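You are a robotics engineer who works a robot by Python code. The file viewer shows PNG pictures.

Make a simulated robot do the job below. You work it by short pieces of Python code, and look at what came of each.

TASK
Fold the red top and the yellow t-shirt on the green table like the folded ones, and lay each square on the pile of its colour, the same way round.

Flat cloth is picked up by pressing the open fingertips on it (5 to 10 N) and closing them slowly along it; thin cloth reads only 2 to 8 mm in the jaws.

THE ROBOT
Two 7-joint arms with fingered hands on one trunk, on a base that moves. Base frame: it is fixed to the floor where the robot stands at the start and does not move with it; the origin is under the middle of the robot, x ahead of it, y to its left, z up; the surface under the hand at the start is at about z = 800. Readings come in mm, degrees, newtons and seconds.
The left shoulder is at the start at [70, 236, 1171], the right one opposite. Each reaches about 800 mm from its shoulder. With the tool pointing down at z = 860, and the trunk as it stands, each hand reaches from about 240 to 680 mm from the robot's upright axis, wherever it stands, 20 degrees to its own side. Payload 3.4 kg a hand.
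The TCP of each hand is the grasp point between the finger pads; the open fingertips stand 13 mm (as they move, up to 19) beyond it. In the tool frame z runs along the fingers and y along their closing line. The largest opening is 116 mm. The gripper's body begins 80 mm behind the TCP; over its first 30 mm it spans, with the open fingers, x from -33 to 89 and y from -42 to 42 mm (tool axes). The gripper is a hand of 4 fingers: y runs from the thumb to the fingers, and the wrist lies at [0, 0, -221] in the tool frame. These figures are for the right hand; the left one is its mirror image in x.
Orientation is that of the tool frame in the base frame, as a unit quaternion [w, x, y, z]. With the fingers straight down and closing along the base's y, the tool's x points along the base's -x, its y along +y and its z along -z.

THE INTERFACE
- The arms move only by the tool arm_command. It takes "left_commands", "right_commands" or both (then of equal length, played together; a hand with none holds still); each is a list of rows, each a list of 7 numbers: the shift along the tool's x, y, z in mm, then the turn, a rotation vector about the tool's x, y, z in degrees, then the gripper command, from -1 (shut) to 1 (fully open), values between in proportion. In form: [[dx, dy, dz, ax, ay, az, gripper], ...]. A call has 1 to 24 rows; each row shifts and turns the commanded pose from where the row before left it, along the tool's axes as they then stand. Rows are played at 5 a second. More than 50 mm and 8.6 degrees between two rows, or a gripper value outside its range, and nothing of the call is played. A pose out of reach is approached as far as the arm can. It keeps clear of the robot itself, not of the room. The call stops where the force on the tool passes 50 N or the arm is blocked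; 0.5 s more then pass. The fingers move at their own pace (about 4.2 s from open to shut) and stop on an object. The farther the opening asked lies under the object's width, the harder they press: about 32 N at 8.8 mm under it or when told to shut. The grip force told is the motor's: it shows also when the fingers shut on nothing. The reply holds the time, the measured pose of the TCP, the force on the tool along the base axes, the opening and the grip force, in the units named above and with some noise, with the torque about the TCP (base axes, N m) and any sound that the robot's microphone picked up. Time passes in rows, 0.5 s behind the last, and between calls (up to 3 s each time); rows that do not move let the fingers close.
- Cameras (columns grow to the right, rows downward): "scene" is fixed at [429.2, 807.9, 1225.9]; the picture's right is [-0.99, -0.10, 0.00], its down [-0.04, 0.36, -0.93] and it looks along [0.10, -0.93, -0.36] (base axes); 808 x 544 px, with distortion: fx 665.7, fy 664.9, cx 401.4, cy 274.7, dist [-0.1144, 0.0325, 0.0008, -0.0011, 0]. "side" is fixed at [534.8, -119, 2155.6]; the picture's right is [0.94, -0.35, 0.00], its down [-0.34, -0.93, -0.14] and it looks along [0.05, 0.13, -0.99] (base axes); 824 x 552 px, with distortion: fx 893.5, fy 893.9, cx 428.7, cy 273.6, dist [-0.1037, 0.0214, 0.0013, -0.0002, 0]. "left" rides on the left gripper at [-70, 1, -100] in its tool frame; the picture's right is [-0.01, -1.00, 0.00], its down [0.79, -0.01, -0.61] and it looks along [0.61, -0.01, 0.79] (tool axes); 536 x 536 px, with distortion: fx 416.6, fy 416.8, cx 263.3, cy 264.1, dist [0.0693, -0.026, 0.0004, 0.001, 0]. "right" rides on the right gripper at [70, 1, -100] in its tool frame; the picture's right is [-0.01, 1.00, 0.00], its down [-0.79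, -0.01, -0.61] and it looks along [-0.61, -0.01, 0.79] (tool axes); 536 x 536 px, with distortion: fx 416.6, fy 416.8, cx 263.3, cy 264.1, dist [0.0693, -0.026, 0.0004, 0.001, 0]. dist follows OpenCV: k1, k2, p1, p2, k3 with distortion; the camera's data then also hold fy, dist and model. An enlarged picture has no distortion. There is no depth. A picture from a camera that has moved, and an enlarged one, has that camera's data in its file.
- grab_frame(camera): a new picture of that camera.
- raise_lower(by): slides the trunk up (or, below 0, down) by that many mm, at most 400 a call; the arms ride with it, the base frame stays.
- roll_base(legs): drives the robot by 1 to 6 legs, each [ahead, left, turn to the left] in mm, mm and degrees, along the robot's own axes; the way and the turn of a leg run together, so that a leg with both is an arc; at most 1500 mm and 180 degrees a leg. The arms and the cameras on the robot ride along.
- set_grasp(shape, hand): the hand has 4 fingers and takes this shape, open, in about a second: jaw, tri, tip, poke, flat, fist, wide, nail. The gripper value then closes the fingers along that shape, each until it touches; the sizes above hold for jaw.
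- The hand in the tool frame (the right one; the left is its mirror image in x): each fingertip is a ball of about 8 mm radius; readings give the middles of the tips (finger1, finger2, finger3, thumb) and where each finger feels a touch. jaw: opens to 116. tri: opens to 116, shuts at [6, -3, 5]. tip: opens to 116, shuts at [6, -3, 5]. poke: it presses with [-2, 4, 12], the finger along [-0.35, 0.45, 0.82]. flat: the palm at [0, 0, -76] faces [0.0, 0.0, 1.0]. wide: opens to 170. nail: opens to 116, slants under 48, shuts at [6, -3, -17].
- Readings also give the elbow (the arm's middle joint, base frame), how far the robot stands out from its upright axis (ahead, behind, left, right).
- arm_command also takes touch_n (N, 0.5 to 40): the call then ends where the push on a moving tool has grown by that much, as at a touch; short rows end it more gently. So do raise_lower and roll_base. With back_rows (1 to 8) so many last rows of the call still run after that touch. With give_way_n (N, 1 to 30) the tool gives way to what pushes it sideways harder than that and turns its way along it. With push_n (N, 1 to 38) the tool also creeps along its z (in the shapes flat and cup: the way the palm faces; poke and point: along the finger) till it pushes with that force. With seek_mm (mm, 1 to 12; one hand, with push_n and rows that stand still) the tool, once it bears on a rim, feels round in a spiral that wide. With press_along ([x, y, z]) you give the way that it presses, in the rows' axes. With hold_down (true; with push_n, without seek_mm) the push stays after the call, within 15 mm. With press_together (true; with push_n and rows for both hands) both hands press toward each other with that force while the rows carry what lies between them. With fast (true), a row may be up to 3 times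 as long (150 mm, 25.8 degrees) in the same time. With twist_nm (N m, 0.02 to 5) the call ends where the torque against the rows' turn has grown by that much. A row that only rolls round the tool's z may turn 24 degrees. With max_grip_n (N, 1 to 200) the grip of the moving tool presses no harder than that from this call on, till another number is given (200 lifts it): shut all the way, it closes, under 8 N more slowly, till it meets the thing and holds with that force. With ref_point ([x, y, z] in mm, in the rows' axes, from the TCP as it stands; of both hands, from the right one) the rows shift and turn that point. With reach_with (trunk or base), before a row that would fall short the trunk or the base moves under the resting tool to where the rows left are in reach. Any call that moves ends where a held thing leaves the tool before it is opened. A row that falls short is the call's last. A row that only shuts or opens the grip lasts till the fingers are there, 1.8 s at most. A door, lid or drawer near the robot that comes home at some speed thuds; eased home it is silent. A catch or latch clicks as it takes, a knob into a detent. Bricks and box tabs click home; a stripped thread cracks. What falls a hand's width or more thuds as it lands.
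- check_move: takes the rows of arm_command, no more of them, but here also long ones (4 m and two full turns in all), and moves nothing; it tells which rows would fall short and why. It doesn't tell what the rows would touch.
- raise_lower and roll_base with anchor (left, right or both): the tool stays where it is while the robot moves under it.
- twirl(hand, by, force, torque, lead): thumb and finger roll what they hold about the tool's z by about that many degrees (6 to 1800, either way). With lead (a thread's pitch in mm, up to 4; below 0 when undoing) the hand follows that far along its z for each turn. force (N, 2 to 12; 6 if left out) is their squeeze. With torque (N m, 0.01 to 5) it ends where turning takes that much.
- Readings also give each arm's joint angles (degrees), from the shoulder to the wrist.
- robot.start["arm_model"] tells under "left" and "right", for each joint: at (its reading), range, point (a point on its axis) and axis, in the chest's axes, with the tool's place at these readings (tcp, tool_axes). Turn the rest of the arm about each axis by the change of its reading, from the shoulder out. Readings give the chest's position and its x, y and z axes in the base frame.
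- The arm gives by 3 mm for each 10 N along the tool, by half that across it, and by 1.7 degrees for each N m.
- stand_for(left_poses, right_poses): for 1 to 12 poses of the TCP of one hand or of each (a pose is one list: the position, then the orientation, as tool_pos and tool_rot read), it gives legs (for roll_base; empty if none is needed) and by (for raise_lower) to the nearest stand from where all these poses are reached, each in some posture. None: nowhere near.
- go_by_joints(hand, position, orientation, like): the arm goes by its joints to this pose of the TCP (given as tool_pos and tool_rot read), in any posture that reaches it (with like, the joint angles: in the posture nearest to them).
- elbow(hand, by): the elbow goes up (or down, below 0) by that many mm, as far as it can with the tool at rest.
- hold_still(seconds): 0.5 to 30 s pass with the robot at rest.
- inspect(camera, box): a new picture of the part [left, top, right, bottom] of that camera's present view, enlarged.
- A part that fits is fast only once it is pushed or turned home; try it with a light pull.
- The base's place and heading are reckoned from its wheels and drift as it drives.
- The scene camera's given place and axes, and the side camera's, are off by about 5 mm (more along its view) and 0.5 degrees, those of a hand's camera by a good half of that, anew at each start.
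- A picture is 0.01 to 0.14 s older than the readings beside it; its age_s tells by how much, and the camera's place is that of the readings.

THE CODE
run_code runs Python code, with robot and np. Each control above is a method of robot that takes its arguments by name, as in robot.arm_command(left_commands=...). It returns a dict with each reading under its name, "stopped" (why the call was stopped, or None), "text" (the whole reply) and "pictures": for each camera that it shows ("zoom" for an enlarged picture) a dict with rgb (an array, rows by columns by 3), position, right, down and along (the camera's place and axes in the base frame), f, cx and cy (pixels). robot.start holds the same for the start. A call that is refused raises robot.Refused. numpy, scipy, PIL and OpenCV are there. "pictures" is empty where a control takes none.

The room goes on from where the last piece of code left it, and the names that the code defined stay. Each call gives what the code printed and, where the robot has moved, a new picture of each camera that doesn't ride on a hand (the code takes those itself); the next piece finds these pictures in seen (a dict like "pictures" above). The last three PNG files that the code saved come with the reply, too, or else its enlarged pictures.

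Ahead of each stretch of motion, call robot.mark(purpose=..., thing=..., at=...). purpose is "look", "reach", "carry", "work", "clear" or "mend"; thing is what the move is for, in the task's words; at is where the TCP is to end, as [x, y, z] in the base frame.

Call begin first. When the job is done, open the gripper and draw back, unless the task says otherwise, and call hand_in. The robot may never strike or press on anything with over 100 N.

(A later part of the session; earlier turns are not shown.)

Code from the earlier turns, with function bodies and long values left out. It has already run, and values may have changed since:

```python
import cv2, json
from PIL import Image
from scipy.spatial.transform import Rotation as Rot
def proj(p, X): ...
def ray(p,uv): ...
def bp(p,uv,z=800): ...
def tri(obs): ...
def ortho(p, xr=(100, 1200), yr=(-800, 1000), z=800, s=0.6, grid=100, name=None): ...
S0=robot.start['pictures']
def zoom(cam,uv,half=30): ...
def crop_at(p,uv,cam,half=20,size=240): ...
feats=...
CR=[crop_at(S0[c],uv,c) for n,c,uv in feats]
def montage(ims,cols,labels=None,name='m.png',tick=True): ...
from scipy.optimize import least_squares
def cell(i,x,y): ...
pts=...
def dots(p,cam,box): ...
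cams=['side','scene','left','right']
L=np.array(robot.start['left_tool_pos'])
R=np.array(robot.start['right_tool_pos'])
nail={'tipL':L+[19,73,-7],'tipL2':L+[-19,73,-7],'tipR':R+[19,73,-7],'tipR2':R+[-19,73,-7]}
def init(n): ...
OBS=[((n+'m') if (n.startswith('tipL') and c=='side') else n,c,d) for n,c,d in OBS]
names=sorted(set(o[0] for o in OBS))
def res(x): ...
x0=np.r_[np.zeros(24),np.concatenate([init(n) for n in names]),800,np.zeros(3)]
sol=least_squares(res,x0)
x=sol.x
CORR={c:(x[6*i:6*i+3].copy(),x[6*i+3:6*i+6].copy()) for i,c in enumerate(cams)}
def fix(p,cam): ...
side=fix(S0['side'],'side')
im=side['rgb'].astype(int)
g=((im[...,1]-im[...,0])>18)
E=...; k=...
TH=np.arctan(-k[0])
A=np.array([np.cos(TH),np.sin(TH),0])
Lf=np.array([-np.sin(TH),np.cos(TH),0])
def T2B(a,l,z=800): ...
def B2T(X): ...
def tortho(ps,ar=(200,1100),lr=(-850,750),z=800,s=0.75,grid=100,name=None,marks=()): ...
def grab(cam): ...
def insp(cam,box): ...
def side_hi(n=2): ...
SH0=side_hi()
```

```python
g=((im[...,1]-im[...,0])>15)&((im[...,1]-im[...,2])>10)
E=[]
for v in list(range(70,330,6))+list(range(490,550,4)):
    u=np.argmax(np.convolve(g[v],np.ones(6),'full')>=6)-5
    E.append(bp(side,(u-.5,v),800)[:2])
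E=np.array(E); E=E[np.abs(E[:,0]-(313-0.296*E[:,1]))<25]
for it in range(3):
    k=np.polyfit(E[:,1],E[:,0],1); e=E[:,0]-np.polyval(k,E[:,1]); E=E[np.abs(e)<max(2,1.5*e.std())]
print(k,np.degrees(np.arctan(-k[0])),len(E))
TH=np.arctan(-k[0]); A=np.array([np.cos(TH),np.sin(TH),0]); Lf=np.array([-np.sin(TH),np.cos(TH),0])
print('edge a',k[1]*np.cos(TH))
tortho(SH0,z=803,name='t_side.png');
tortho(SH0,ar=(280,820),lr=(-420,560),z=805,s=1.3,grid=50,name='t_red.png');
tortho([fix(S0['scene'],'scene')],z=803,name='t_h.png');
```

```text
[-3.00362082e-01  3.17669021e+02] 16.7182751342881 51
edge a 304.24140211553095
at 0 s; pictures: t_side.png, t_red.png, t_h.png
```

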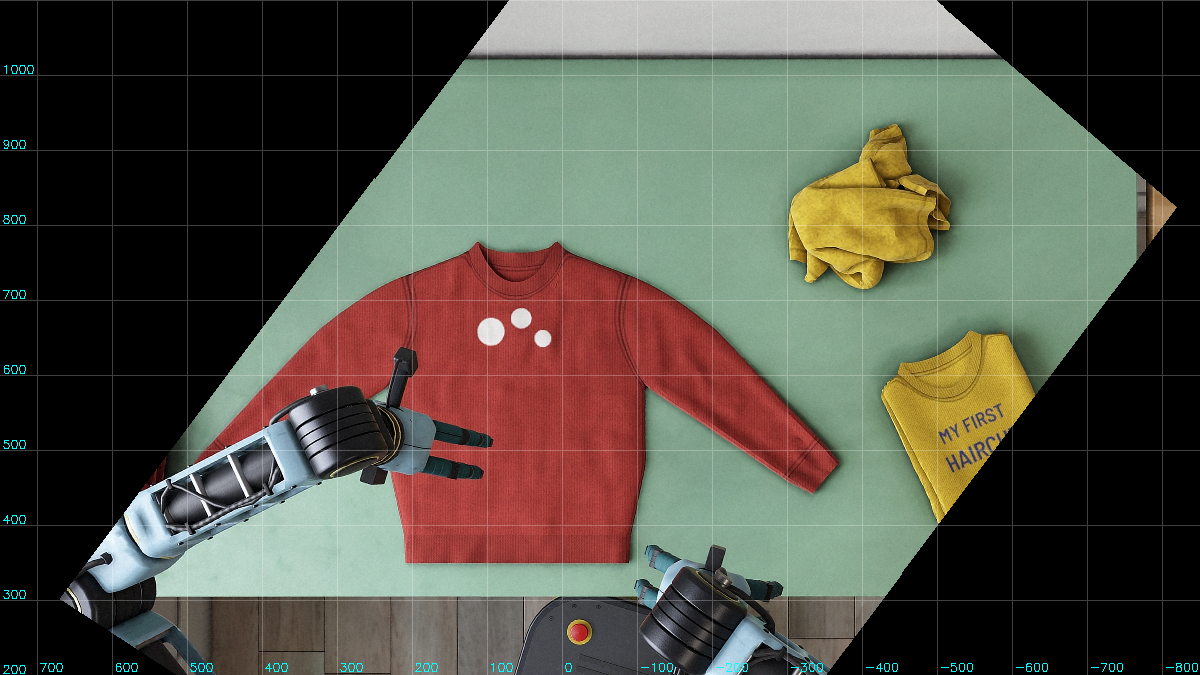

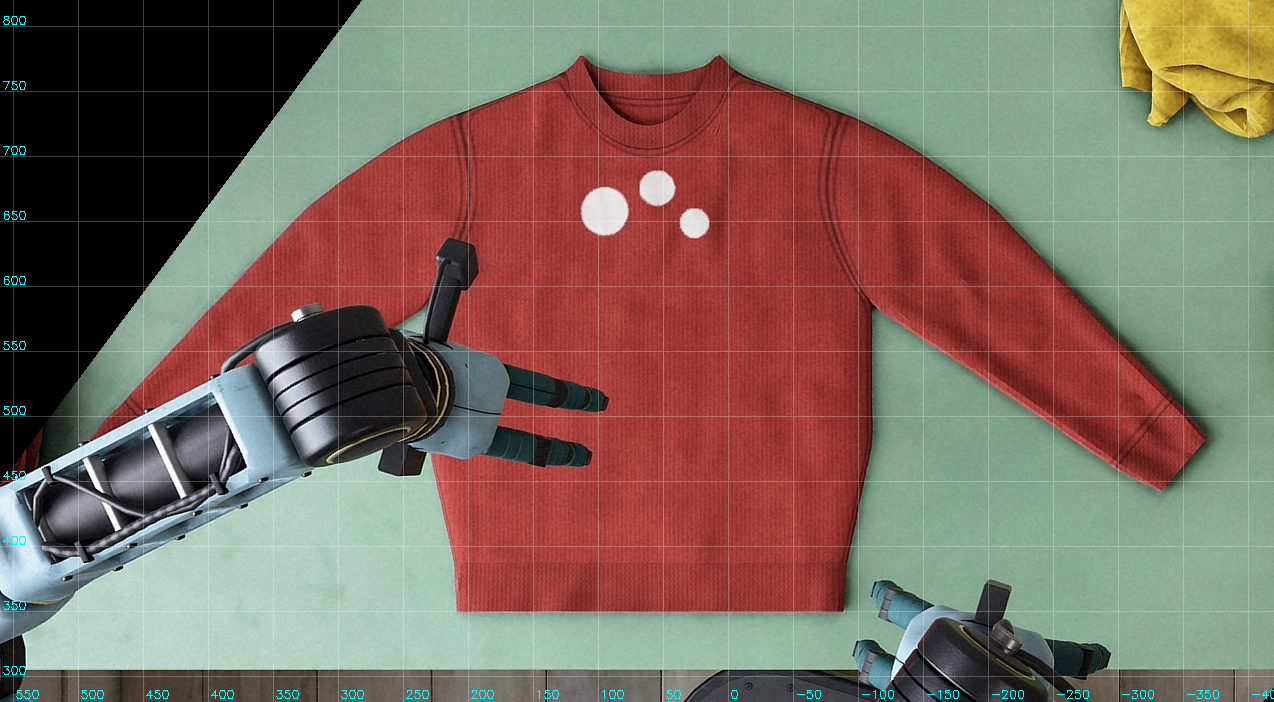

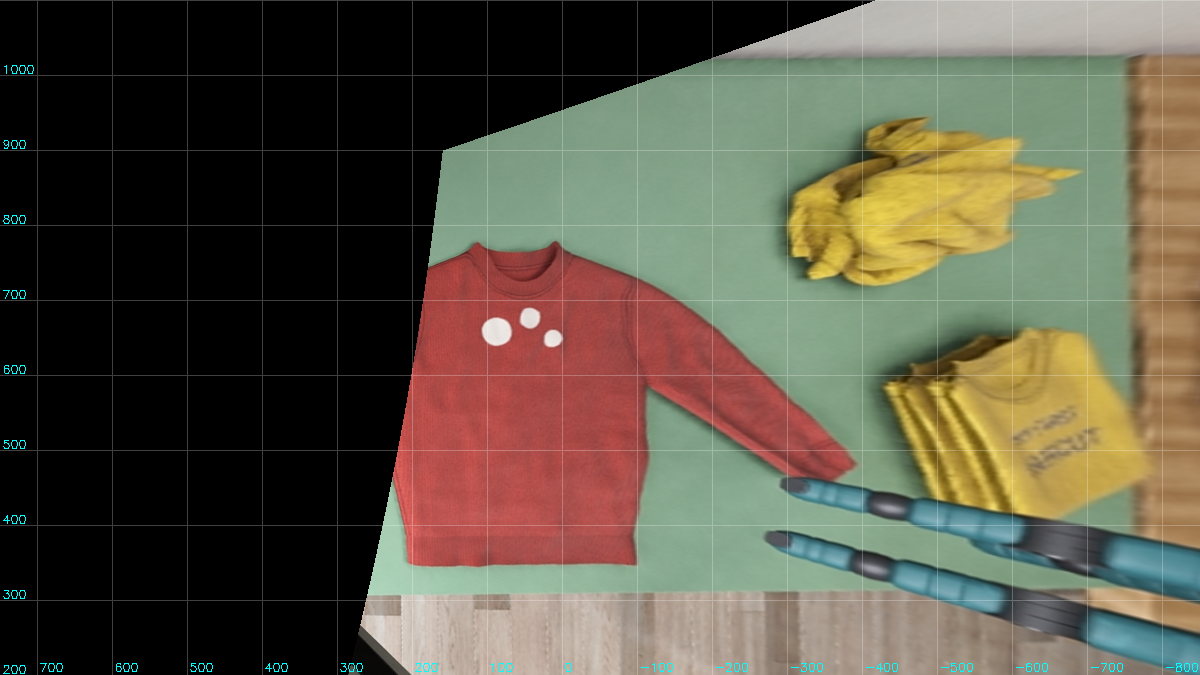

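```python
ST={k:v for k,v in robot.start.items()}
def upd(r):
    for k,v in r.items():
        if k!='pictures': ST[k]=v
    return r
def q2R(q): return Rot.from_quat([q[1],q[2],q[3],q[0]])
def R2q(R): q=R.as_quat(); return [float(q[3]),float(q[0]),float(q[1]),float(q[2])]
RT=Rot.from_rotvec([0,0,TH])
DR=np.zeros(3)  # drift: true table pose = Rz(DR[2])*reckoned + DR[:2]
def ori(yaw,tdir=0,tilt=0):
    y=np.array([np.cos(np.radians(yaw)),np.sin(np.radians(yaw)),0]); z=np.array([0,0,-1.]); x=np.cross(y,z)
    R0=Rot.from_matrix(np.stack([x,y,z],1))
    d=np.array([np.cos(np.radians(tdir)),np.sin(np.radians(tdir)),0])
    return Rot.from_rotvec(np.cross(z,d)*np.radians(tilt))*R0
def RD(): return Rot.from_rotvec([0,0,np.radians(DR[2])])
def b2t(p,R=None):
    q=RD().apply(RT.inv().apply(p))+[DR[0],DR[1],0]
    return q if R is None else (q,RD()*RT.inv()*R)
def t2b(p,R=None):
    q=RT.apply(RD().inv().apply(np.asarray(p,float)-[DR[0],DR[1],0]))
    return q if R is None else (q,RT*RD().inv()*R)
def pose(h): return b2t(np.array(ST[h+'_tool_pos']),q2R(ST[h+'_tool_rot']))
def basepose():
    x,y,t=ST['robot x, y, heading']; p=b2t(np.array([x,y,0.])); return np.array([p[0],p[1],t-np.degrees(TH)+DR[2]])
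AM=robot.start['arm_model']
def fk(h,q):
    m=AM[h]; Rm=np.eye(3); t=np.zeros(3); pts=[]
    for i in range(7):
        p=np.array(m['point'][i]); ax=np.array(m['axis'][i]); ax/=np.linalg.norm(ax)
        pts.append(Rm@p+t)
        Ri=Rot.from_rotvec(ax*np.radians(q[i]-m['at'][i])).as_matrix()
        t=t+Rm@(p-Ri@p); Rm=Rm@Ri
    return Rm@np.array(m['tcp'])+t, Rm@np.array(m['tool_axes']).T, np.array(pts)
def ik(h,p,R,stand,q0=None,w=0.03):
    # stand: a,l,heading,chest z
    Rs=Rot.from_rotvec([0,0,np.radians(stand[2])]); o=np.array([stand[0],stand[1],stand[3]])
    pc=Rs.inv().apply(np.asarray(p,float)-o)-[3,0,0]; Rc=(Rs.inv()*R).as_matrix()
    rg=np.array(AM[h]['range']); lo=rg[:,0]+3; hi=rg[:,1]-3
    q0=np.clip(np.array(ST[h+'_joint angles'] if q0 is None else q0,float),lo+.1,hi-.1)
    def f(q):
        t,Rm,_=fk(h,q); return np.r_[t-pc,Rot.from_matrix(Rm@Rc.T).as_rotvec()*300,w*(q-q0)]
    s=least_squares(f,q0,bounds=(lo,hi),max_nfev=60); e=f(s.x)
    return s.x,np.linalg.norm(e[:3]),np.degrees(np.linalg.norm(e[3:6])/300),Rs.apply(fk(h,s.x)[2]+[3,0,0])+o
def follow(h,seq,stand,q0=None,show=True):
    out=[]
    for p,R in seq:
        q0,e,er,pts=ik(h,p,R,stand,q0); out.append((q0,e,er,pts))
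        if show: print(h,np.round(p),'q',np.round(q0),'err',round(e,1),round(er,1),'elb',np.round(pts[3]))
    return out
stand=(150,60,0,1171)
follow('left',[((604,315,1022),ori(90)),((604,315,1022),ori(45)),((604,315,1022),ori(0)),((720,195,815),ori(0)),((650,195,1050),ori(0,0,25)),((700,195,1200),ori(0,0,45)),((860,195,1200),ori(0,0,50)),((650,195,1000),ori(0,0,40)),((520,195,870),ori(0,0,20)),((400,195,830),ori(0,0,0))],stand)
follow('right',[((550,-40,1110),ori(135)),((720,-75,815),ori(180)),((650,-75,1050),ori(180,0,25)),((700,-75,1200),ori(180,0,45)),((860,-75,1200),ori(180,0,50)),((650,-75,1000),ori(180,0,40)),((520,-75,870),ori(180,0,20)),((400,-75,830),ori(180,0,0))],stand);
```

```text
left [ 604  315 1022] q [100.  60. -89. 107.  97. -98. 137.] err 0.0 0.0 elb [ 380.  517. 1200.]
left [ 604  315 1022] q [ 99.  60. -88. 107.  97. -98.  93.] err 0.0 0.0 elb [ 380.  517. 1198.]
left [ 604  315 1022] q [ 98.  60. -87. 107.  97. -98.  48.] err 0.0 0.0 elb [ 381.  517. 1196.]
left [720 195 815] q [ 78.  21. -96.  60.  85. -76.  41.] err 0.0 0.0 elb [ 479.  366. 1113.]
left [ 650  195 1050] q [ 97.  45. -84. 115.  76. -90.  69.] err 0.0 0.0 elb [ 431.  469. 1202.]
left [ 700  195 1200] q [109.  42. -78. 108.  70. -90.  64.] err 0.0 0.0 elb [ 428.  457. 1251.]
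left [ 860  195 1200] q [106.  24. -83.  68.  63. -72.  46.] err 0.0 0.0 elb [ 470.  382. 1245.]
left [ 650  195 1000] q [ 91.  50. -92. 128.  51. -82.  82.] err 0.0 0.0 elb [ 418.  486. 1176.]
left [520 195 870] q [  79.   52. -101.  138.   51.  -82.   91.] err 0.0 0.0 elb [ 407.  493. 1131.]
left [400 195 830] q [  72.   51. -105.  141.   62.  -82.   94.] err 6.8 0.8 elb [ 403.  490. 1106.]
right [ 550  -40 1110] q [115.  36. -89. 107. 114. -99. -63.] err 0.0 0.0 elb [ 435. -316. 1271.]
right [720 -75 815] q [  83.   20. -106.   60.   93.  -71. -139.] err 0.0 0.0 elb [ 484. -243. 1132.]
right [ 650  -75 1050] q [ 107.   45.  -95.  115.   81.  -83. -109.] err 0.0 0.0 elb [ 425. -349. 1233.]
right [ 700  -75 1200] q [ 119.   42.  -89.  108.   76.  -85. -114.] err 0.0 0.0 elb [ 414. -340. 1278.]
right [ 860  -75 1200] q [ 111.   24.  -92.   68.   70.  -68. -132.] err 0.0 0.0 elb [ 463. -263. 1265.]
right [ 650  -75 1000] q [ 101.   49. -101.  128.   54.  -77.  -95.] err 0.0 0.0 elb [ 418. -364. 1204.]
right [520 -75 870] q [  89.   50. -110.  138.   53.  -77.  -85.] err 0.0 0.0 elb [ 417. -368. 1157.]
right [400 -75 830] q [  82.   48. -113.  141.   64.  -77.  -83.] err 6.5 0.8 elb [ 418. -364. 1132.]
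at 0 s; pictures: none, as the robot has not moved
```

```python
from scipy.interpolate import PchipInterpolator
from scipy.spatial.transform import Slerp
GR={'left':1.0,'right':1.0}
def w2g(w): return float(np.clip(w/58.-1,-1,1))
def brief(r=None):
    for h in ('left','right'):
        p,R=pose(h); z=R.apply([0,0,1]); y=R.apply([0,1,0])
        print(h,np.round(p,1),'yaw %.0f'%np.degrees(np.arctan2(y[1],y[0])),'z',np.round(z,2),'w',ST[h+'_width'],'gf',ST[h+'_grasp_force'],'F',np.round(RT.inv().apply(ST[h+'_wrist_force']),1),'q',np.round(ST[h+'_joint angles']))
    print('t',ST['t'],'base',np.round(basepose(),1),'chest z',ST['chest position'][2],'stopped:',ST.get('stopped'))
def mark(purpose,thing,at): robot.mark(purpose=purpose,thing=thing,at=[float(v) for v in t2b(at)])
def make_rows(W,step=40,astep=8.0,n=None,ease=True,start=None):
    # W: {hand:[(p,R,width or None),...]} same number of waypoints, table frame
    hs=list(W); K=len(W[hs[0]]); Pp={};Rr={};Gg={}
    for h in hs:
        p0,R0=pose(h) if start is None else start[h]
        Pp[h]=np.array([p0]+[np.asarray(w[0],float) for w in W[h]]); Rr[h]=Rot.concatenate([R0]+[w[1] for w in W[h]])
        g=[GR[h]]
        for w in W[h]: g.append(g[-1] if len(w)<3 or w[2] is None else w2g(w[2]))
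        Gg[h]=np.array(g)
    d=np.array([max(max(np.linalg.norm(Pp[h][i+1]-Pp[h][i])/step,np.degrees((Rr[h][i].inv()*Rr[h][i+1]).magnitude())/astep,1e-3) for h in hs) for i in range(K)])
    s=np.r_[0,np.cumsum(d)]; N=max(1,int(np.ceil(s[-1]))) if n is None else n
    while True:
        v=np.ones(N)
        if ease and N>=4: v[0]=v[-1]=.5
        u=np.clip(np.cumsum(v)/v.sum()*s[-1],0,s[-1]); rows={}; ok=True; seq={}
        for h in hs:
            ps=PchipInterpolator(s,Pp[h])(u) if K>1 else Pp[h][0]+(Pp[h][1]-Pp[h][0])*(u/s[-1])[:,None]
            Rs=Slerp(s,Rr[h])(u); gs=np.interp(u,s,Gg[h]); p,R=Pp[h][0],Rr[h][0]; rows[h]=[]; seq[h]=[]
            for i in range(N):
                dp=R.inv().apply(ps[i]-p); dr=np.degrees((R.inv()*Rs[i]).as_rotvec())
                if np.linalg.norm(dp)>min(49.5,step*1.2) or np.linalg.norm(dr)>min(8.55,astep*1.2): ok=False
                rows[h].append([*map(float,dp),*map(float,dr),float(gs[i])]); p,R=ps[i],Rs[i]; seq[h].append((p,R))
        if ok: return rows,seq
        N+=1
def play(rows,**kw):
    N=len(next(iter(rows.values()))); nc=(N+23)//24; b=np.linspace(0,N,nc+1).round().astype(int)
    for i in range(nc):
        r=upd(robot.arm_command(**{h+'_commands':rows[h][b[i]:b[i+1]] for h in rows},**kw))
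        for h in rows: GR[h]=rows[h][b[i+1]-1][6]
        if r['stopped']: print('STOPPED',r['stopped']); break
    return r
def chk(rows):
    N=len(next(iter(rows.values())))
    r=robot.check_move(**{h+'_commands':rows[h][:24] for h in rows}); print(N,'rows;',r['text'][:600])
def move(W,step=40,astep=8.0,n=None,**kw):
    rows,_=make_rows(W,step,astep,n); return play(rows,**kw)
def leg(cur,to):
    th=np.radians(to[2]-cur[2]); c=np.radians(cur[2]); d=np.array(to[:2],float)-cur[:2]
    d=np.array([[np.cos(c),np.sin(c)],[-np.sin(c),np.cos(c)]])@d
    if abs(th)>1e-4:
        V=np.array([[np.sin(th),-(1-np.cos(th))],[1-np.cos(th),np.sin(th)]])/th; d=np.linalg.solve(V,d)
    return [float(d[0]),float(d[1]),float(np.degrees(th))]
def roll(*tos,**kw):
    cur=basepose(); legs=[]
    for t in tos: legs.append(leg(cur,t)); cur=np.array(t,float)
    return upd(robot.roll_base(legs=legs,**kw))
mark('reach','red top',(720,195,860))
r=roll((130,60,0)); print(r['text']); brief()
```

```text
t: 2.1
left_tool_pos: [463.8, 471.0, 1022.2]
left_tool_rot: [0.0, -0.149, 0.989, 0.0]
left_wrist_force: [0.7, -0.2, -0.4]
left_ft_torque: [0.01, 0.1, 0.01]
left_width: 115.9
left_grasp_force: 0.1
left_shape: jaw
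left_fingertips: [[-19.2, 66.1, 5.7], [18.8, 65.7, 5.0], [18.8, -66.5, 4.9], [-19.3, -65.9, 5.0]]
left_joint angles: [99.9, 60.0, -88.7, 107.5, 97.7, -97.7, 138.1]
left_elbow: [189.0, 600.0, 1200.0]
right_tool_pos: [516.1, 114.1, 1110.3]
right_tool_rot: [-0.002, -0.149, 0.989, -0.001]
right_wrist_force: [0.2, -0.1, 0.2]
right_ft_torque: [0.02, 0.03, 0.01]
right_width: 115.9
right_grasp_force: 0.0
right_shape: jaw
right_fingertips: [[18.9, 65.8, 5.4], [-18.6, 66.5, 4.6], [-18.5, -66.1, 5.1], [19.1, -65.7, 4.8]]
right_joint angles: [119.5, 37.0, -93.5, 107.6, 116.8, -96.6, -18.6]
right_elbow: [481.0, -185.0, 1286.0]
trunk travel left (down, up): [-678.0, 262.0]
robot x, y, heading: [104.2, 94.7, 17.1]
stands out: [550.0, 260.0, 520.0, 440.0]
chest position: [108.0, 95.4, 1171.2]
chest axes: [[0.9557, 0.2944, -0.002], [-0.2944, 0.9557, -0.0001], [0.0019, 0.0007, 1.0]]
left [ 579.7  317.7 1022.2] yaw 90 z [ 0.  0. -1.] w 115.9 gf 0.1 F [ 0.6 -0.4 -0.4] q [100.  60. -89. 108.  98. -98. 138.]
right [ 527.1  -39.2 1110.3] yaw 90 z [-0. -0. -1.] w 115.9 gf 0.0 F [ 0.2 -0.2  0.2] q [120.  37. -94. 108. 117. -97. -19.]
t 2.1 base [127.   60.7   0.4] chest z 1171.2 stopped: None
at 2 s; pictures: scene, side
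```

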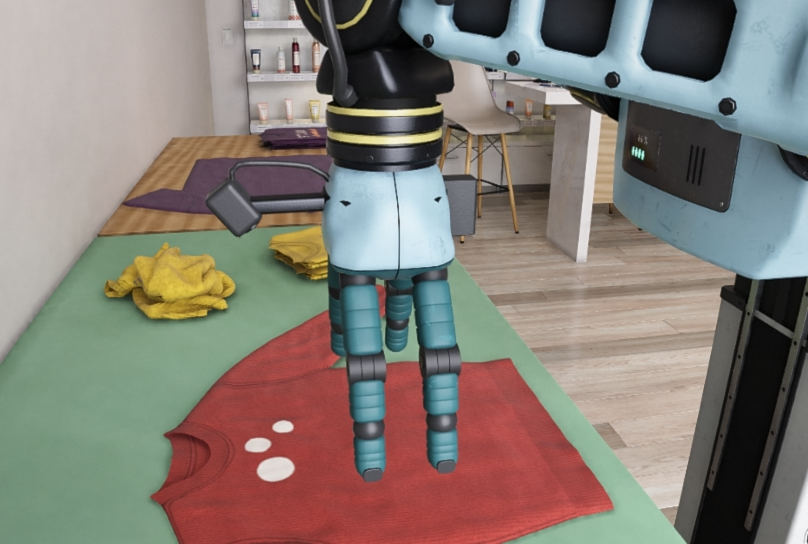

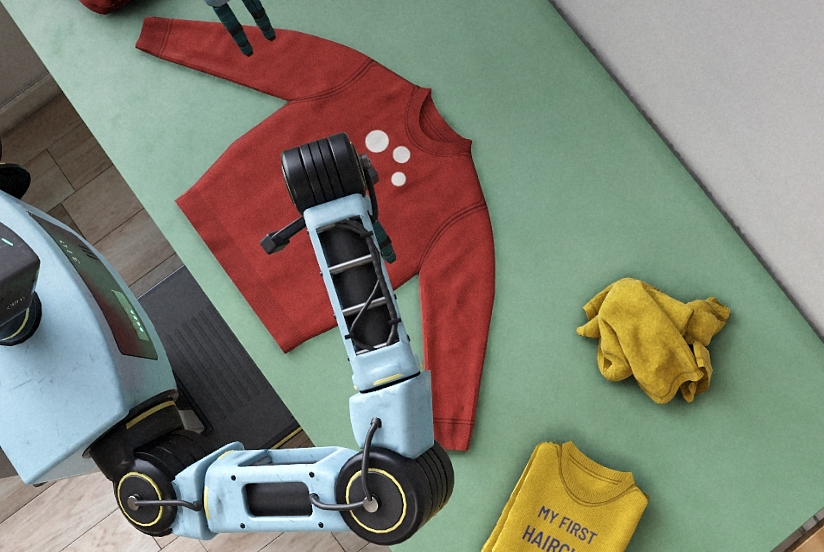

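```python
mark('reach','red top',(720,195,860))
r=move({'left':[((605,300,1010),ori(22),116)],'right':[((620,-55,1020),ori(155),80)]}); brief()
print(ST['right_fingertips'])
PL1=grab('left'); PR1=grab('right')
Image.fromarray(PL1['rgb']).save('l.png'); Image.fromarray(PR1['rgb']).save('r.png')
```

```text
left [ 604.5  299.9 1009.9] yaw 22 z [-0. -0. -1.] w 115.9 gf 0.1 F [-0.6  0.2 -0.4] q [ 97.  54. -88. 102.  96. -97.  70.]
right [ 620.1  -54.7 1020.2] yaw 155 z [ 0.   -0.01 -1.  ] w 81.5 gf 0.0 F [-0.2  0.2  0.3] q [104.  34. -95.  93. 101. -92. -95.]
t 5.6 base [127.   60.7   0.4] chest z 1171.1 stopped: None
[[19.0, 47.1, 5.1], [-20.1, 47.7, 4.7], [-19.2, -47.8, 5.0], [18.6, -48.2, 4.7]]
at 6 s; pictures: scene, side, l.png, r.png
```

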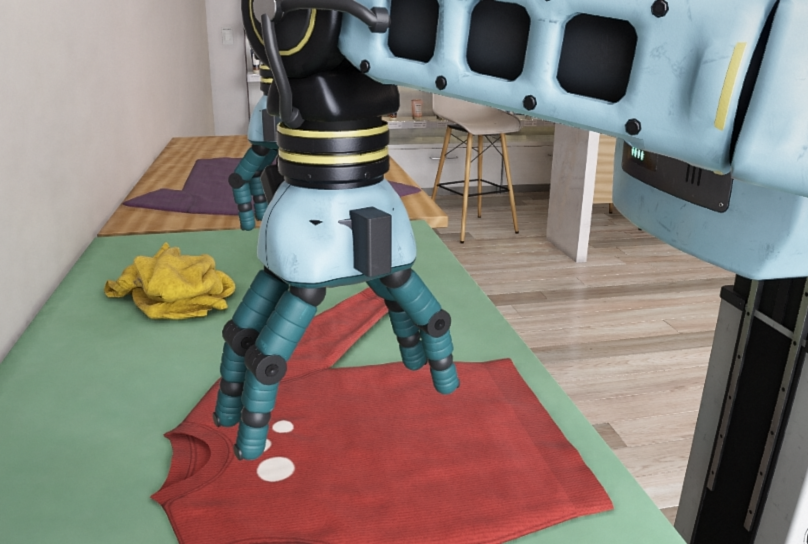

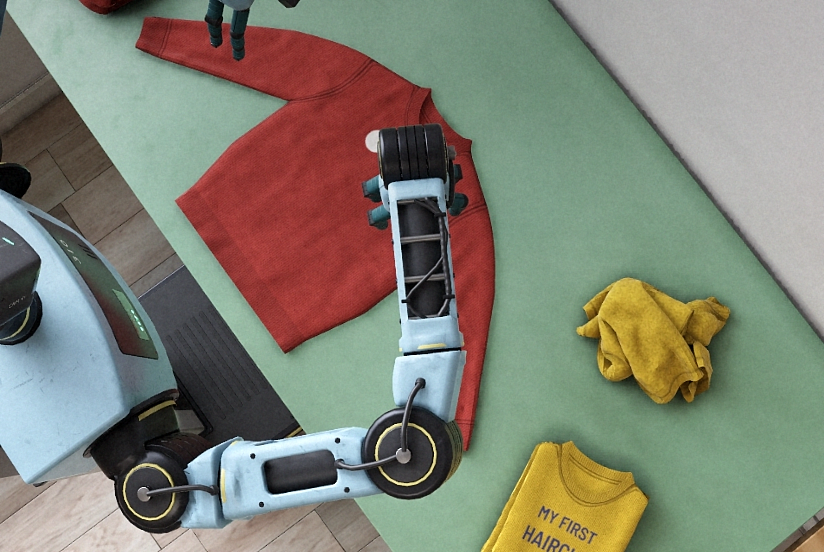

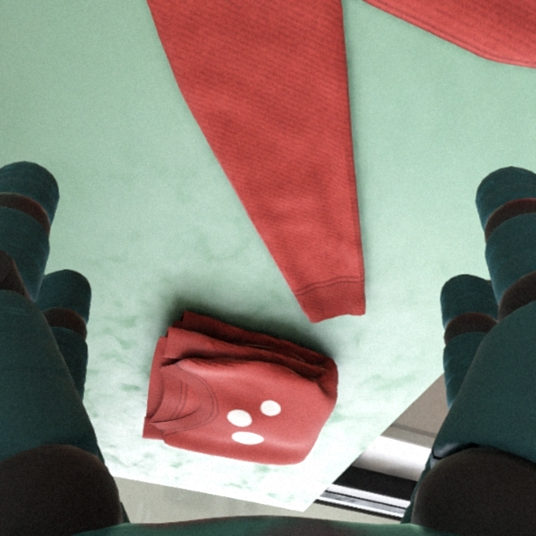

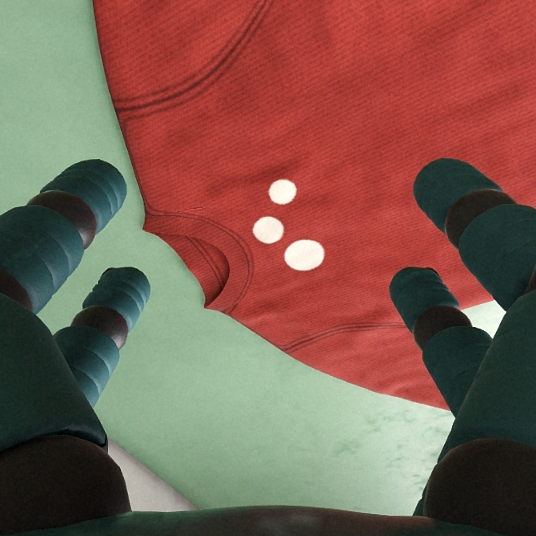

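```python
def hfix(p):
    # hand picture -> true base frame (drift)
    q=dict(p); q['position']=RT.apply(b2t(p['position']))
    for k in ('right','down','along'): q[k]=RD().apply(p[k])
    return q
RP1=insp('left',[125,285,355,490])
im=RP1['rgb']; Image.fromarray(cv2.resize(im[::-1,::-1],None,fx=1.8,fy=1.8,interpolation=cv2.INTER_CUBIC)).save('rp.png'); print(im.shape)
tortho([PL1,RP1],ar=(280,720),lr=(400,900),z=850,s=1.8,grid=50,name='rp_o.png');
RPs=insp('side',[60,0,180,60]); Image.fromarray(RPs['rgb']).save('rps.png')
```

```text
(536, 536, 3)
at 6 s; pictures: rp.png, rp_o.png, rps.png
```

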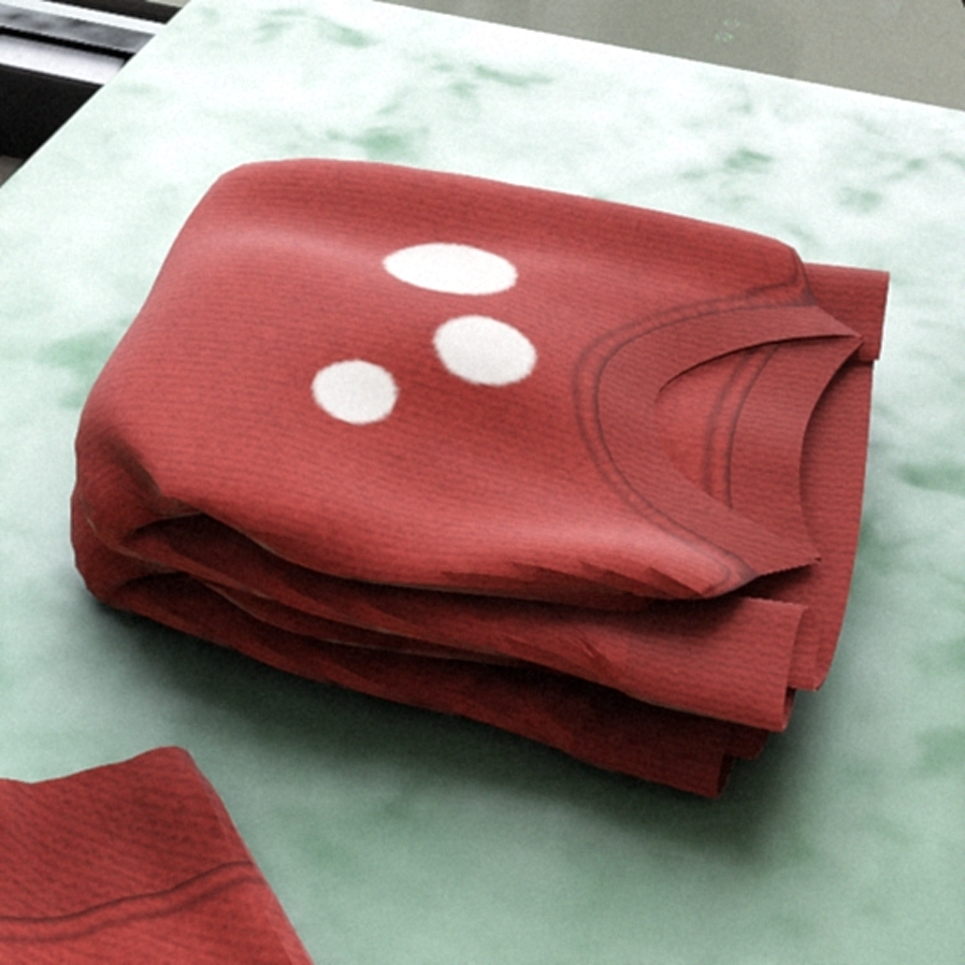

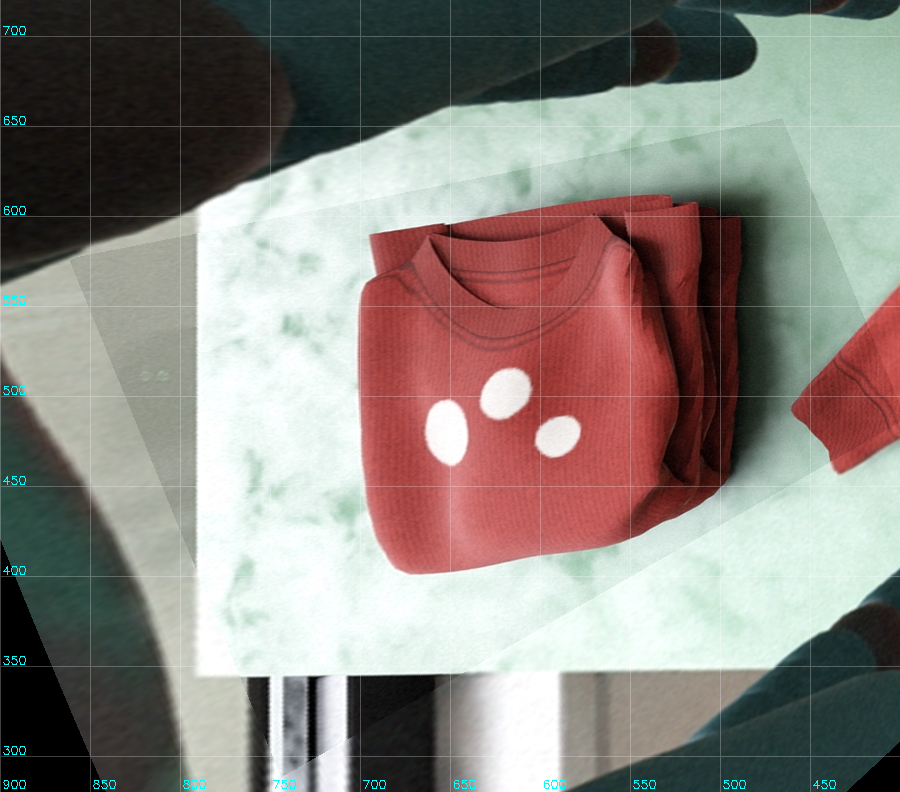

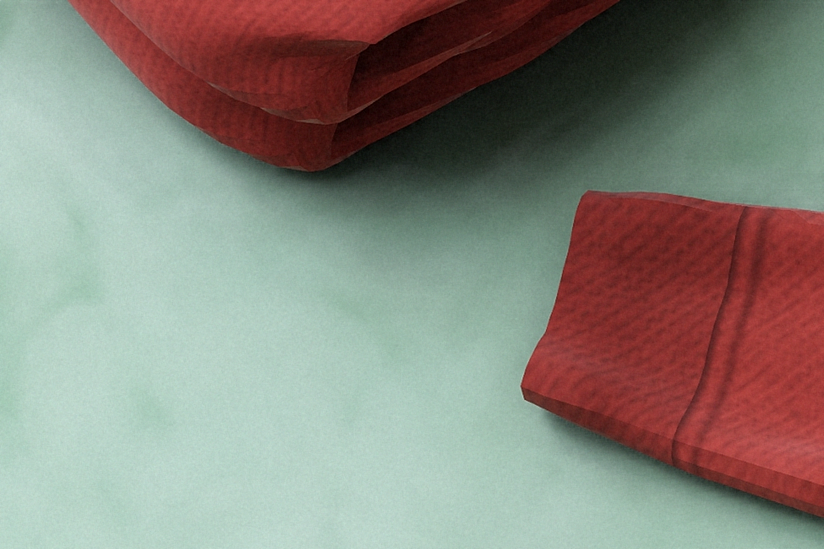

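```python
SH1=side_hi()
def blend(psA,psB,name,**kw):
    a=tortho(psA,grid=0,**kw); b=tortho(psB,**kw)
    ga=cv2.Canny(cv2.GaussianBlur(a[...,0]//2+(255-a[...,1])//2,(0,0),1.2),20,45)
    b=b.copy(); b[ga>0]=(0,255,255); Image.fromarray(b).save(name)
blend(SH0,[PR1],'b1.png',ar=(550,820),lr=(-130,260),z=807,s=2.5,grid=50)
blend(SH1,[PL1],'b2.png',ar=(400,720),lr=(200,600),z=806,s=2.5,grid=50)
def dots3(p):
    im=p['rgb'].astype(int); m=((im.min(2)>170)&(np.ptp(im,axis=2)<45)).astype(np.uint8)
    n,l,st,ce=cv2.connectedComponentsWithStats(m)
    return [(st[k,4],ce[k]) for k in range(1,n) if 200<st[k,4]<3000]
for s_,c_ in dots3(PR1): print(s_,np.round(B2T(bp(PR1,c_,808)),1))
for k,n in enumerate(names):
    if n.startswith('dot'): print(n,np.round(B2T(x[24+3*k:27+3*k]),1))
```

```text
Traceback (most recent call last):
  File "code14", line 7, in <module>
    blend(SH0,[PR1],'b1.png',ar=(550,820),lr=(-130,260),z=807,s=2.5,grid=50)
    ~~~~~^^^^^^^^^^^^^^^^^^^^^^^^^^^^^^^^^^^^^^^^^^^^^^^^^^^^^^^^^^^^^^^^^^^
  File "code14", line 4, in blend
    a=tortho(psA,grid=0,**kw); b=tortho(psB,**kw)
TypeError: tortho() got multiple values for keyword argument 'grid'
at 6 s; pictures: 047_zoom.png, 048_zoom.png, 049_zoom.png
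```

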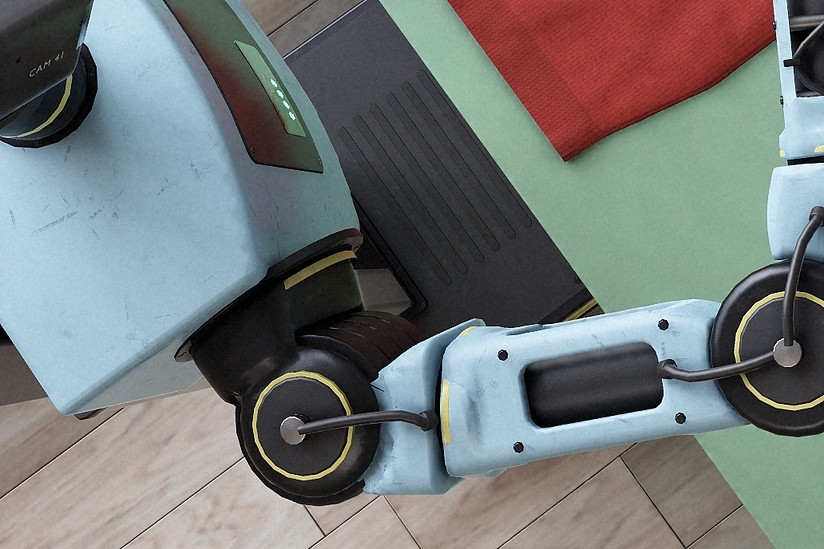

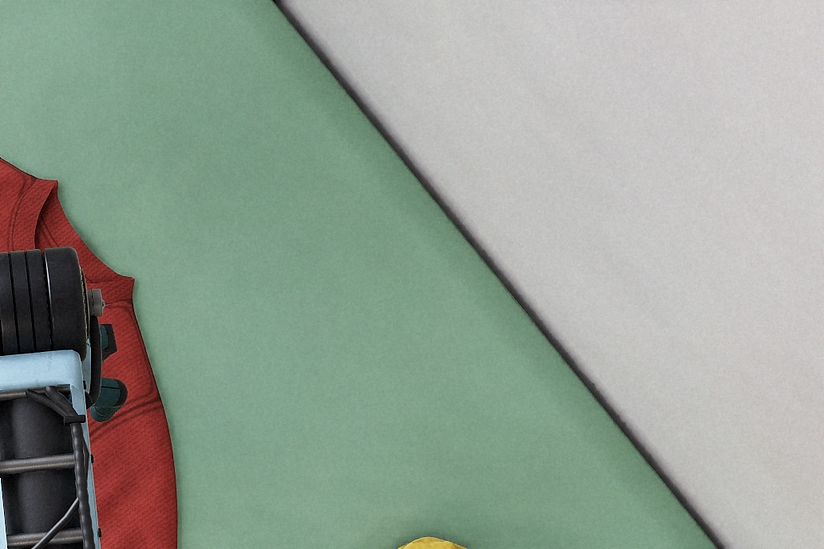

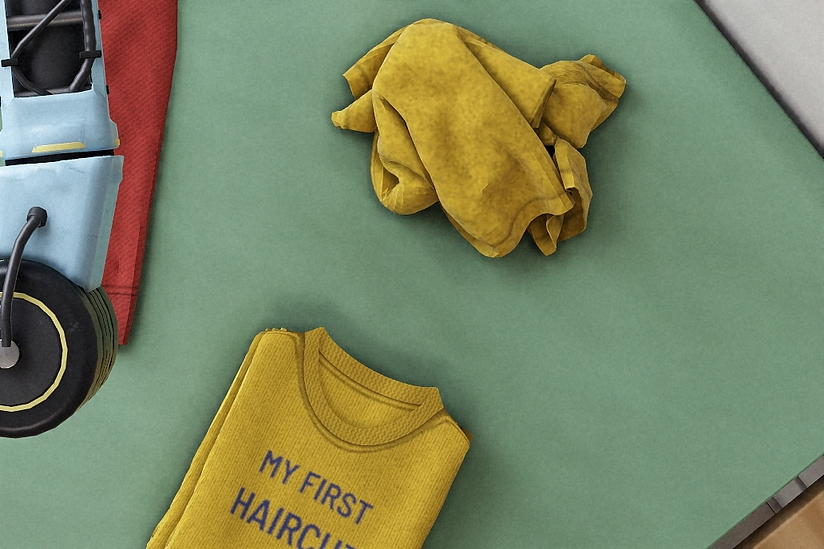

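```python
def blend(psA,psB,name,grid=50,**kw):
    a=tortho(psA,grid=0,**kw); b=tortho(psB,grid=grid,**kw)
    ga=cv2.Canny(cv2.GaussianBlur(a[...,0]//2+(255-a[...,1])//2,(0,0),1.5),15,35)
    b=b.copy(); b[ga>0]=(0,255,255); Image.fromarray(b).save(name)
blend(SH0,[PR1],'b1.png',ar=(550,820),lr=(-130,260),z=807,s=2.5,grid=50)
blend(SH1,[PL1],'b2.png',ar=(400,720),lr=(200,600),z=806,s=2.5,grid=50)
def dots3(p):
    im=p['rgb'].astype(int); m=((im.min(2)>170)&(np.ptp(im,axis=2)<45)).astype(np.uint8)
    n,l,st,ce=cv2.connectedComponentsWithStats(m)
    return [(st[k,4],ce[k]) for k in range(1,n) if 200<st[k,4]<3000]
for s_,c_ in dots3(PR1): print(s_,np.round(B2T(bp(PR1,c_,808)),1))
for k,n in enumerate(names):
    if n.startswith('dot'): print(n,np.round(B2T(x[24+3*k:27+3*k]),1))
```

```text
461 [647.3  34.1 808. ]
560 [673.9  62.8 808. ]
887 [655.7 102.1 808. ]
894 [519.4 253.1 808. ]
645 [1063.4  403.3  808. ]
dot0 [657.3  93.9 806.8]
dot1 [674.9  53.  808.8]
dot2 [647.9  24.2 809.5]
at 6 s; pictures: b1.png, b2.png
```

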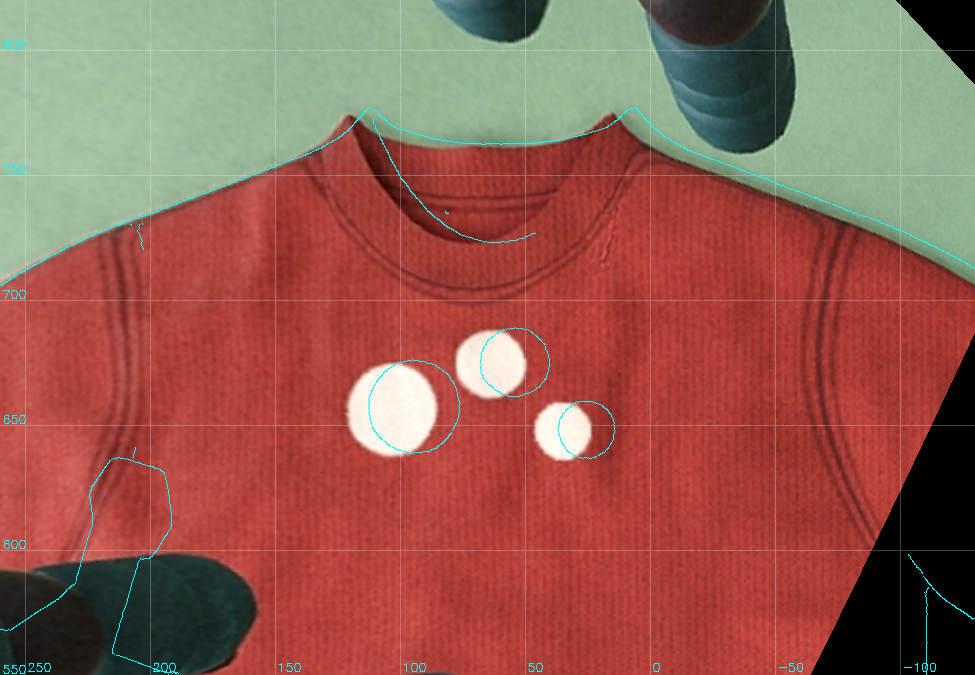

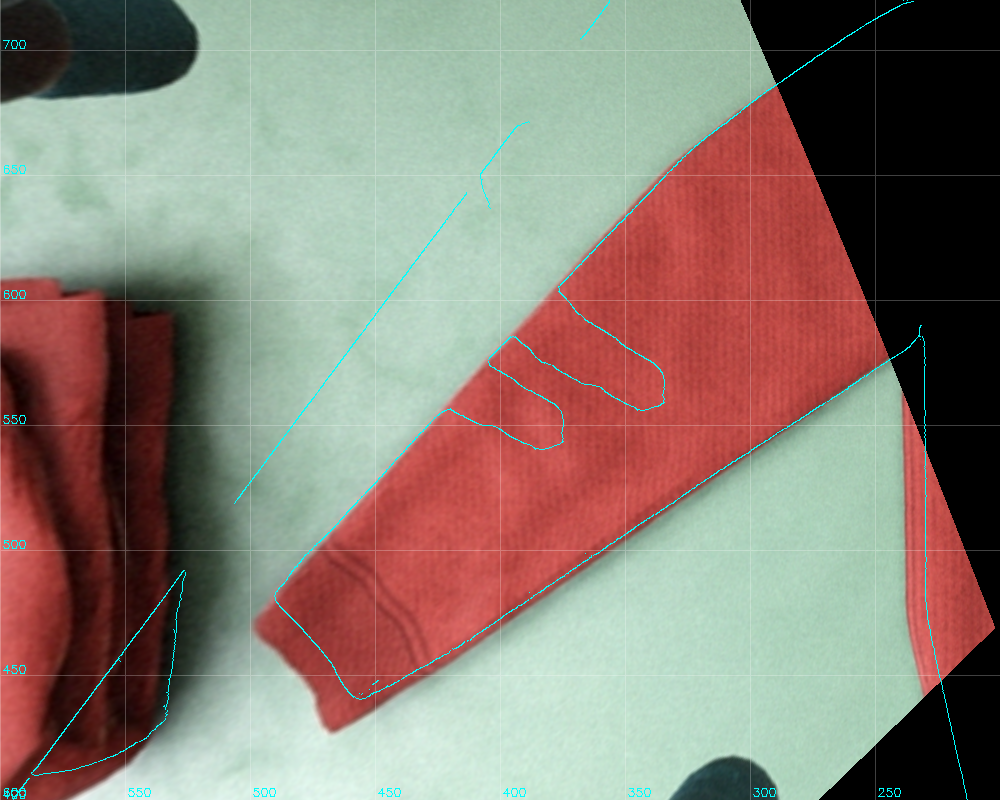

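```python
def set_drift(dth,about,shift):
    # compose: rotate present estimate by dth about a point, then shift
    global DR
    Rm=Rot.from_rotvec([0,0,np.radians(dth)]); c=np.array([about[0],about[1],0.])
    t=Rm.apply(np.array([DR[0],DR[1],0])-c)+c+[shift[0],shift[1],0]
    DR=np.array([t[0],t[1],DR[2]+dth])
set_drift(-1.0,(127,60),(1.5,0))
def tips(h):
    p,R=pose(h); return p+R.apply(np.array(ST[h+'_fingertips']))
def tipcheck(pairs,name='tips.png',size=400,half=45):
    ims=[];labs=[]
    for h,cam in pairs:
        base=fix(S0[cam],cam); T=RT.apply(tips(h)); uv=proj(base,T); c=np.nanmean(uv,0); hf=max(half,np.abs(uv-c).max()+20)
        H,W=base['rgb'].shape[:2]
        b=[max(0,c[0]-hf),max(0,c[1]-hf),min(W,c[0]+hf),min(H,c[1]+hf)]
        if b[2]-b[0]<20 or b[3]-b[1]<20: continue
        z=insp(cam,b); im=z['rgb'].copy()
        for t in T:
            u=proj(z,t); rr=8*z['f']/((t-z['position'])@z['along'])
            cv2.circle(im,(int(u[0]),int(u[1])),int(rr),(255,255,0),1)
        ims.append(cv2.resize(im,(810,545))); labs.append(h+' '+cam)
    montage(ims,2,labs,name,tick=False)
tipcheck([('left','scene'),('left','side'),('right','scene'),('right','side')])
```

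```text
at 6 s; pictures: tips.png
```

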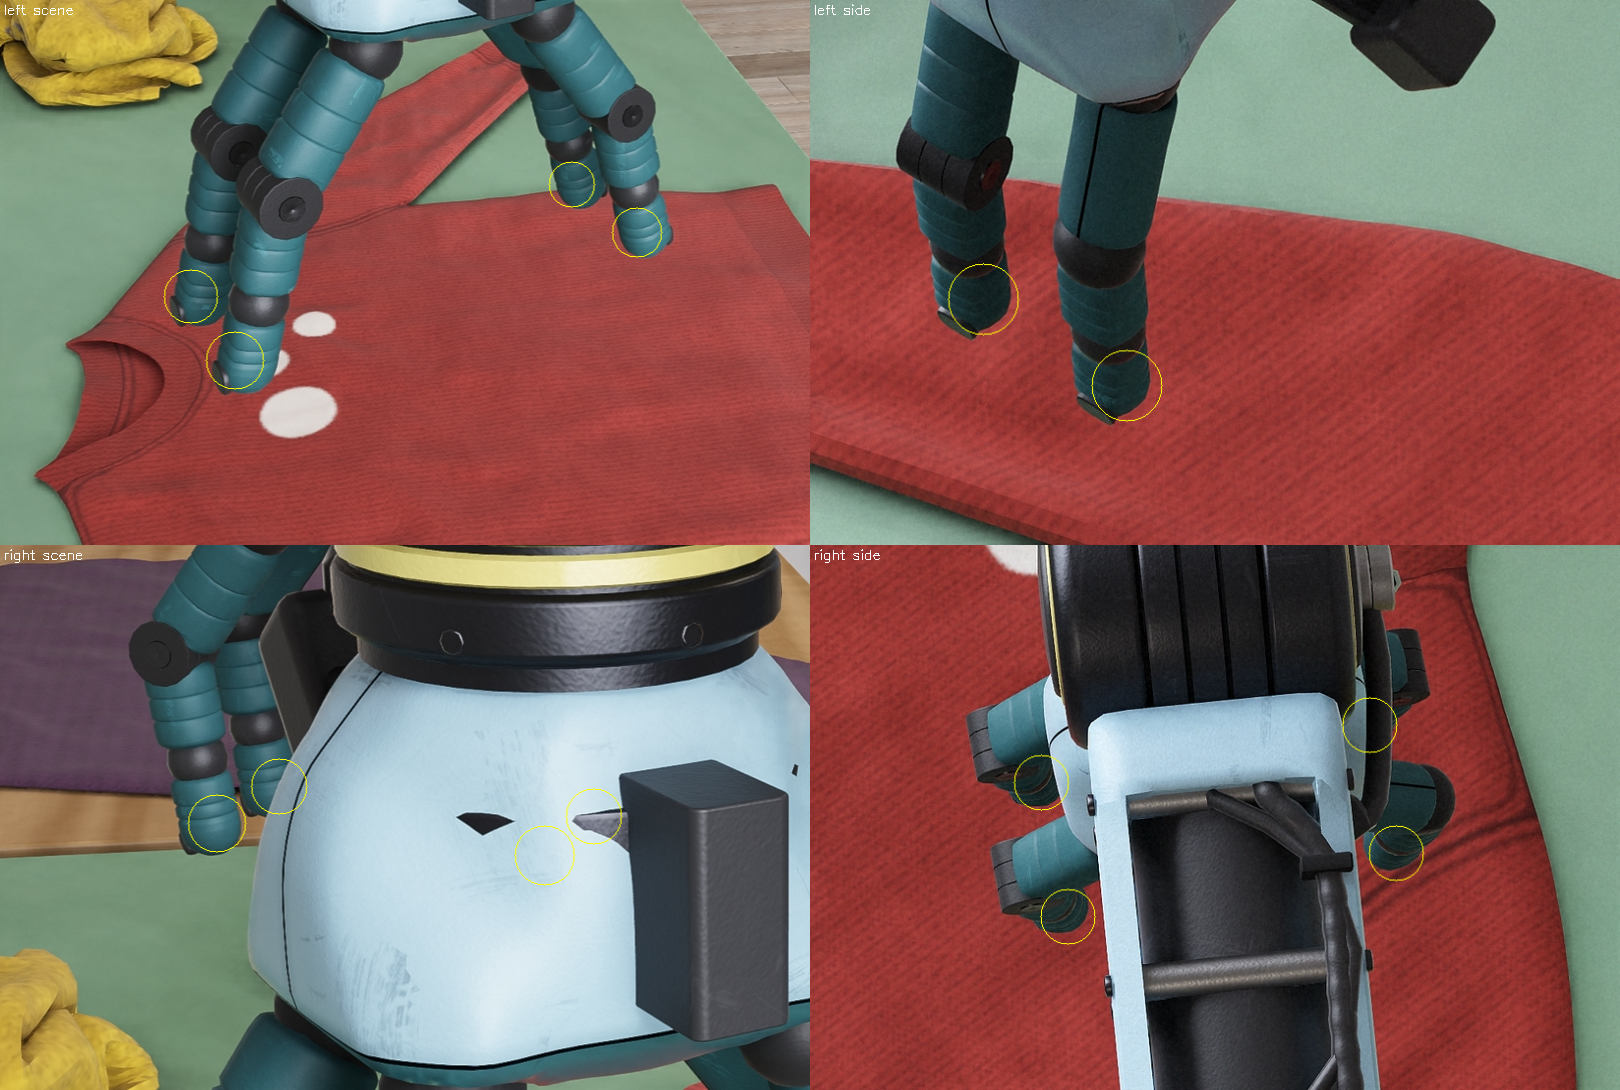

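```python
RP1f=hfix(RP1); PL1f=hfix(PL1)
mark('reach','red top',(714,205,816))
W={'left':[((705,215,880),ori(3),40),((714,205,823),ori(0),32)],'right':[((705,-83,880),ori(177),36),((714,-85,823),ori(180),32)]}
rows,_=make_rows(W,step=22); chk(rows)
r=play(rows); brief(); print(ST['left_fingertips'],ST['right_fingertips'])
a=hfix(grab('left')); b=hfix(grab('right')); PL2=a
montage([a['rgb'],b['rgb']],2,name='h.png',tick=False)
```

```text
12 rows; every row is in reach
left fingertips at the last pose, as now bent (base frame): [[687.0, 413.0, 818.0], [675.0, 449.0, 818.0], [550.0, 409.0, 818.0], [561.0, 372.0, 818.0]]
right fingertips at the last pose, as now bent (base frame): [[666.0, 102.0, 818.0], [655.0, 138.0, 818.0], [746.0, 168.0, 818.0], [758.0, 132.0, 818.0]]
left [714.2 205.  823.3] yaw 0 z [ 0. -0. -1.] w 32.2 gf 0.1 F [ 0.  -0.2 -0.2] q [ 78.  22. -94.  59.  85. -77.  39.]
right [714.1 -84.3 822.8] yaw -180 z [-0.  0. -1.] w 31.8 gf 0.0 F [ 0.  -0.2  0.5] q [  82.   19. -102.   56.   92.  -73. -142.]
t 8.5 base [128.6  60.7  -0.6] chest z 1171.7 stopped: None
[[-19.2, 23.7, 4.6], [18.7, 22.7, 4.1], [18.9, -23.5, 4.5], [-18.6, -23.7, 3.9]] [[19.1, 24.2, 5.4], [-18.1, 23.5, 5.4], [-19.7, -24.4, 5.4], [19.6, -23.8, 4.3]]
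at 9 s; pictures: scene, side, h.png
```

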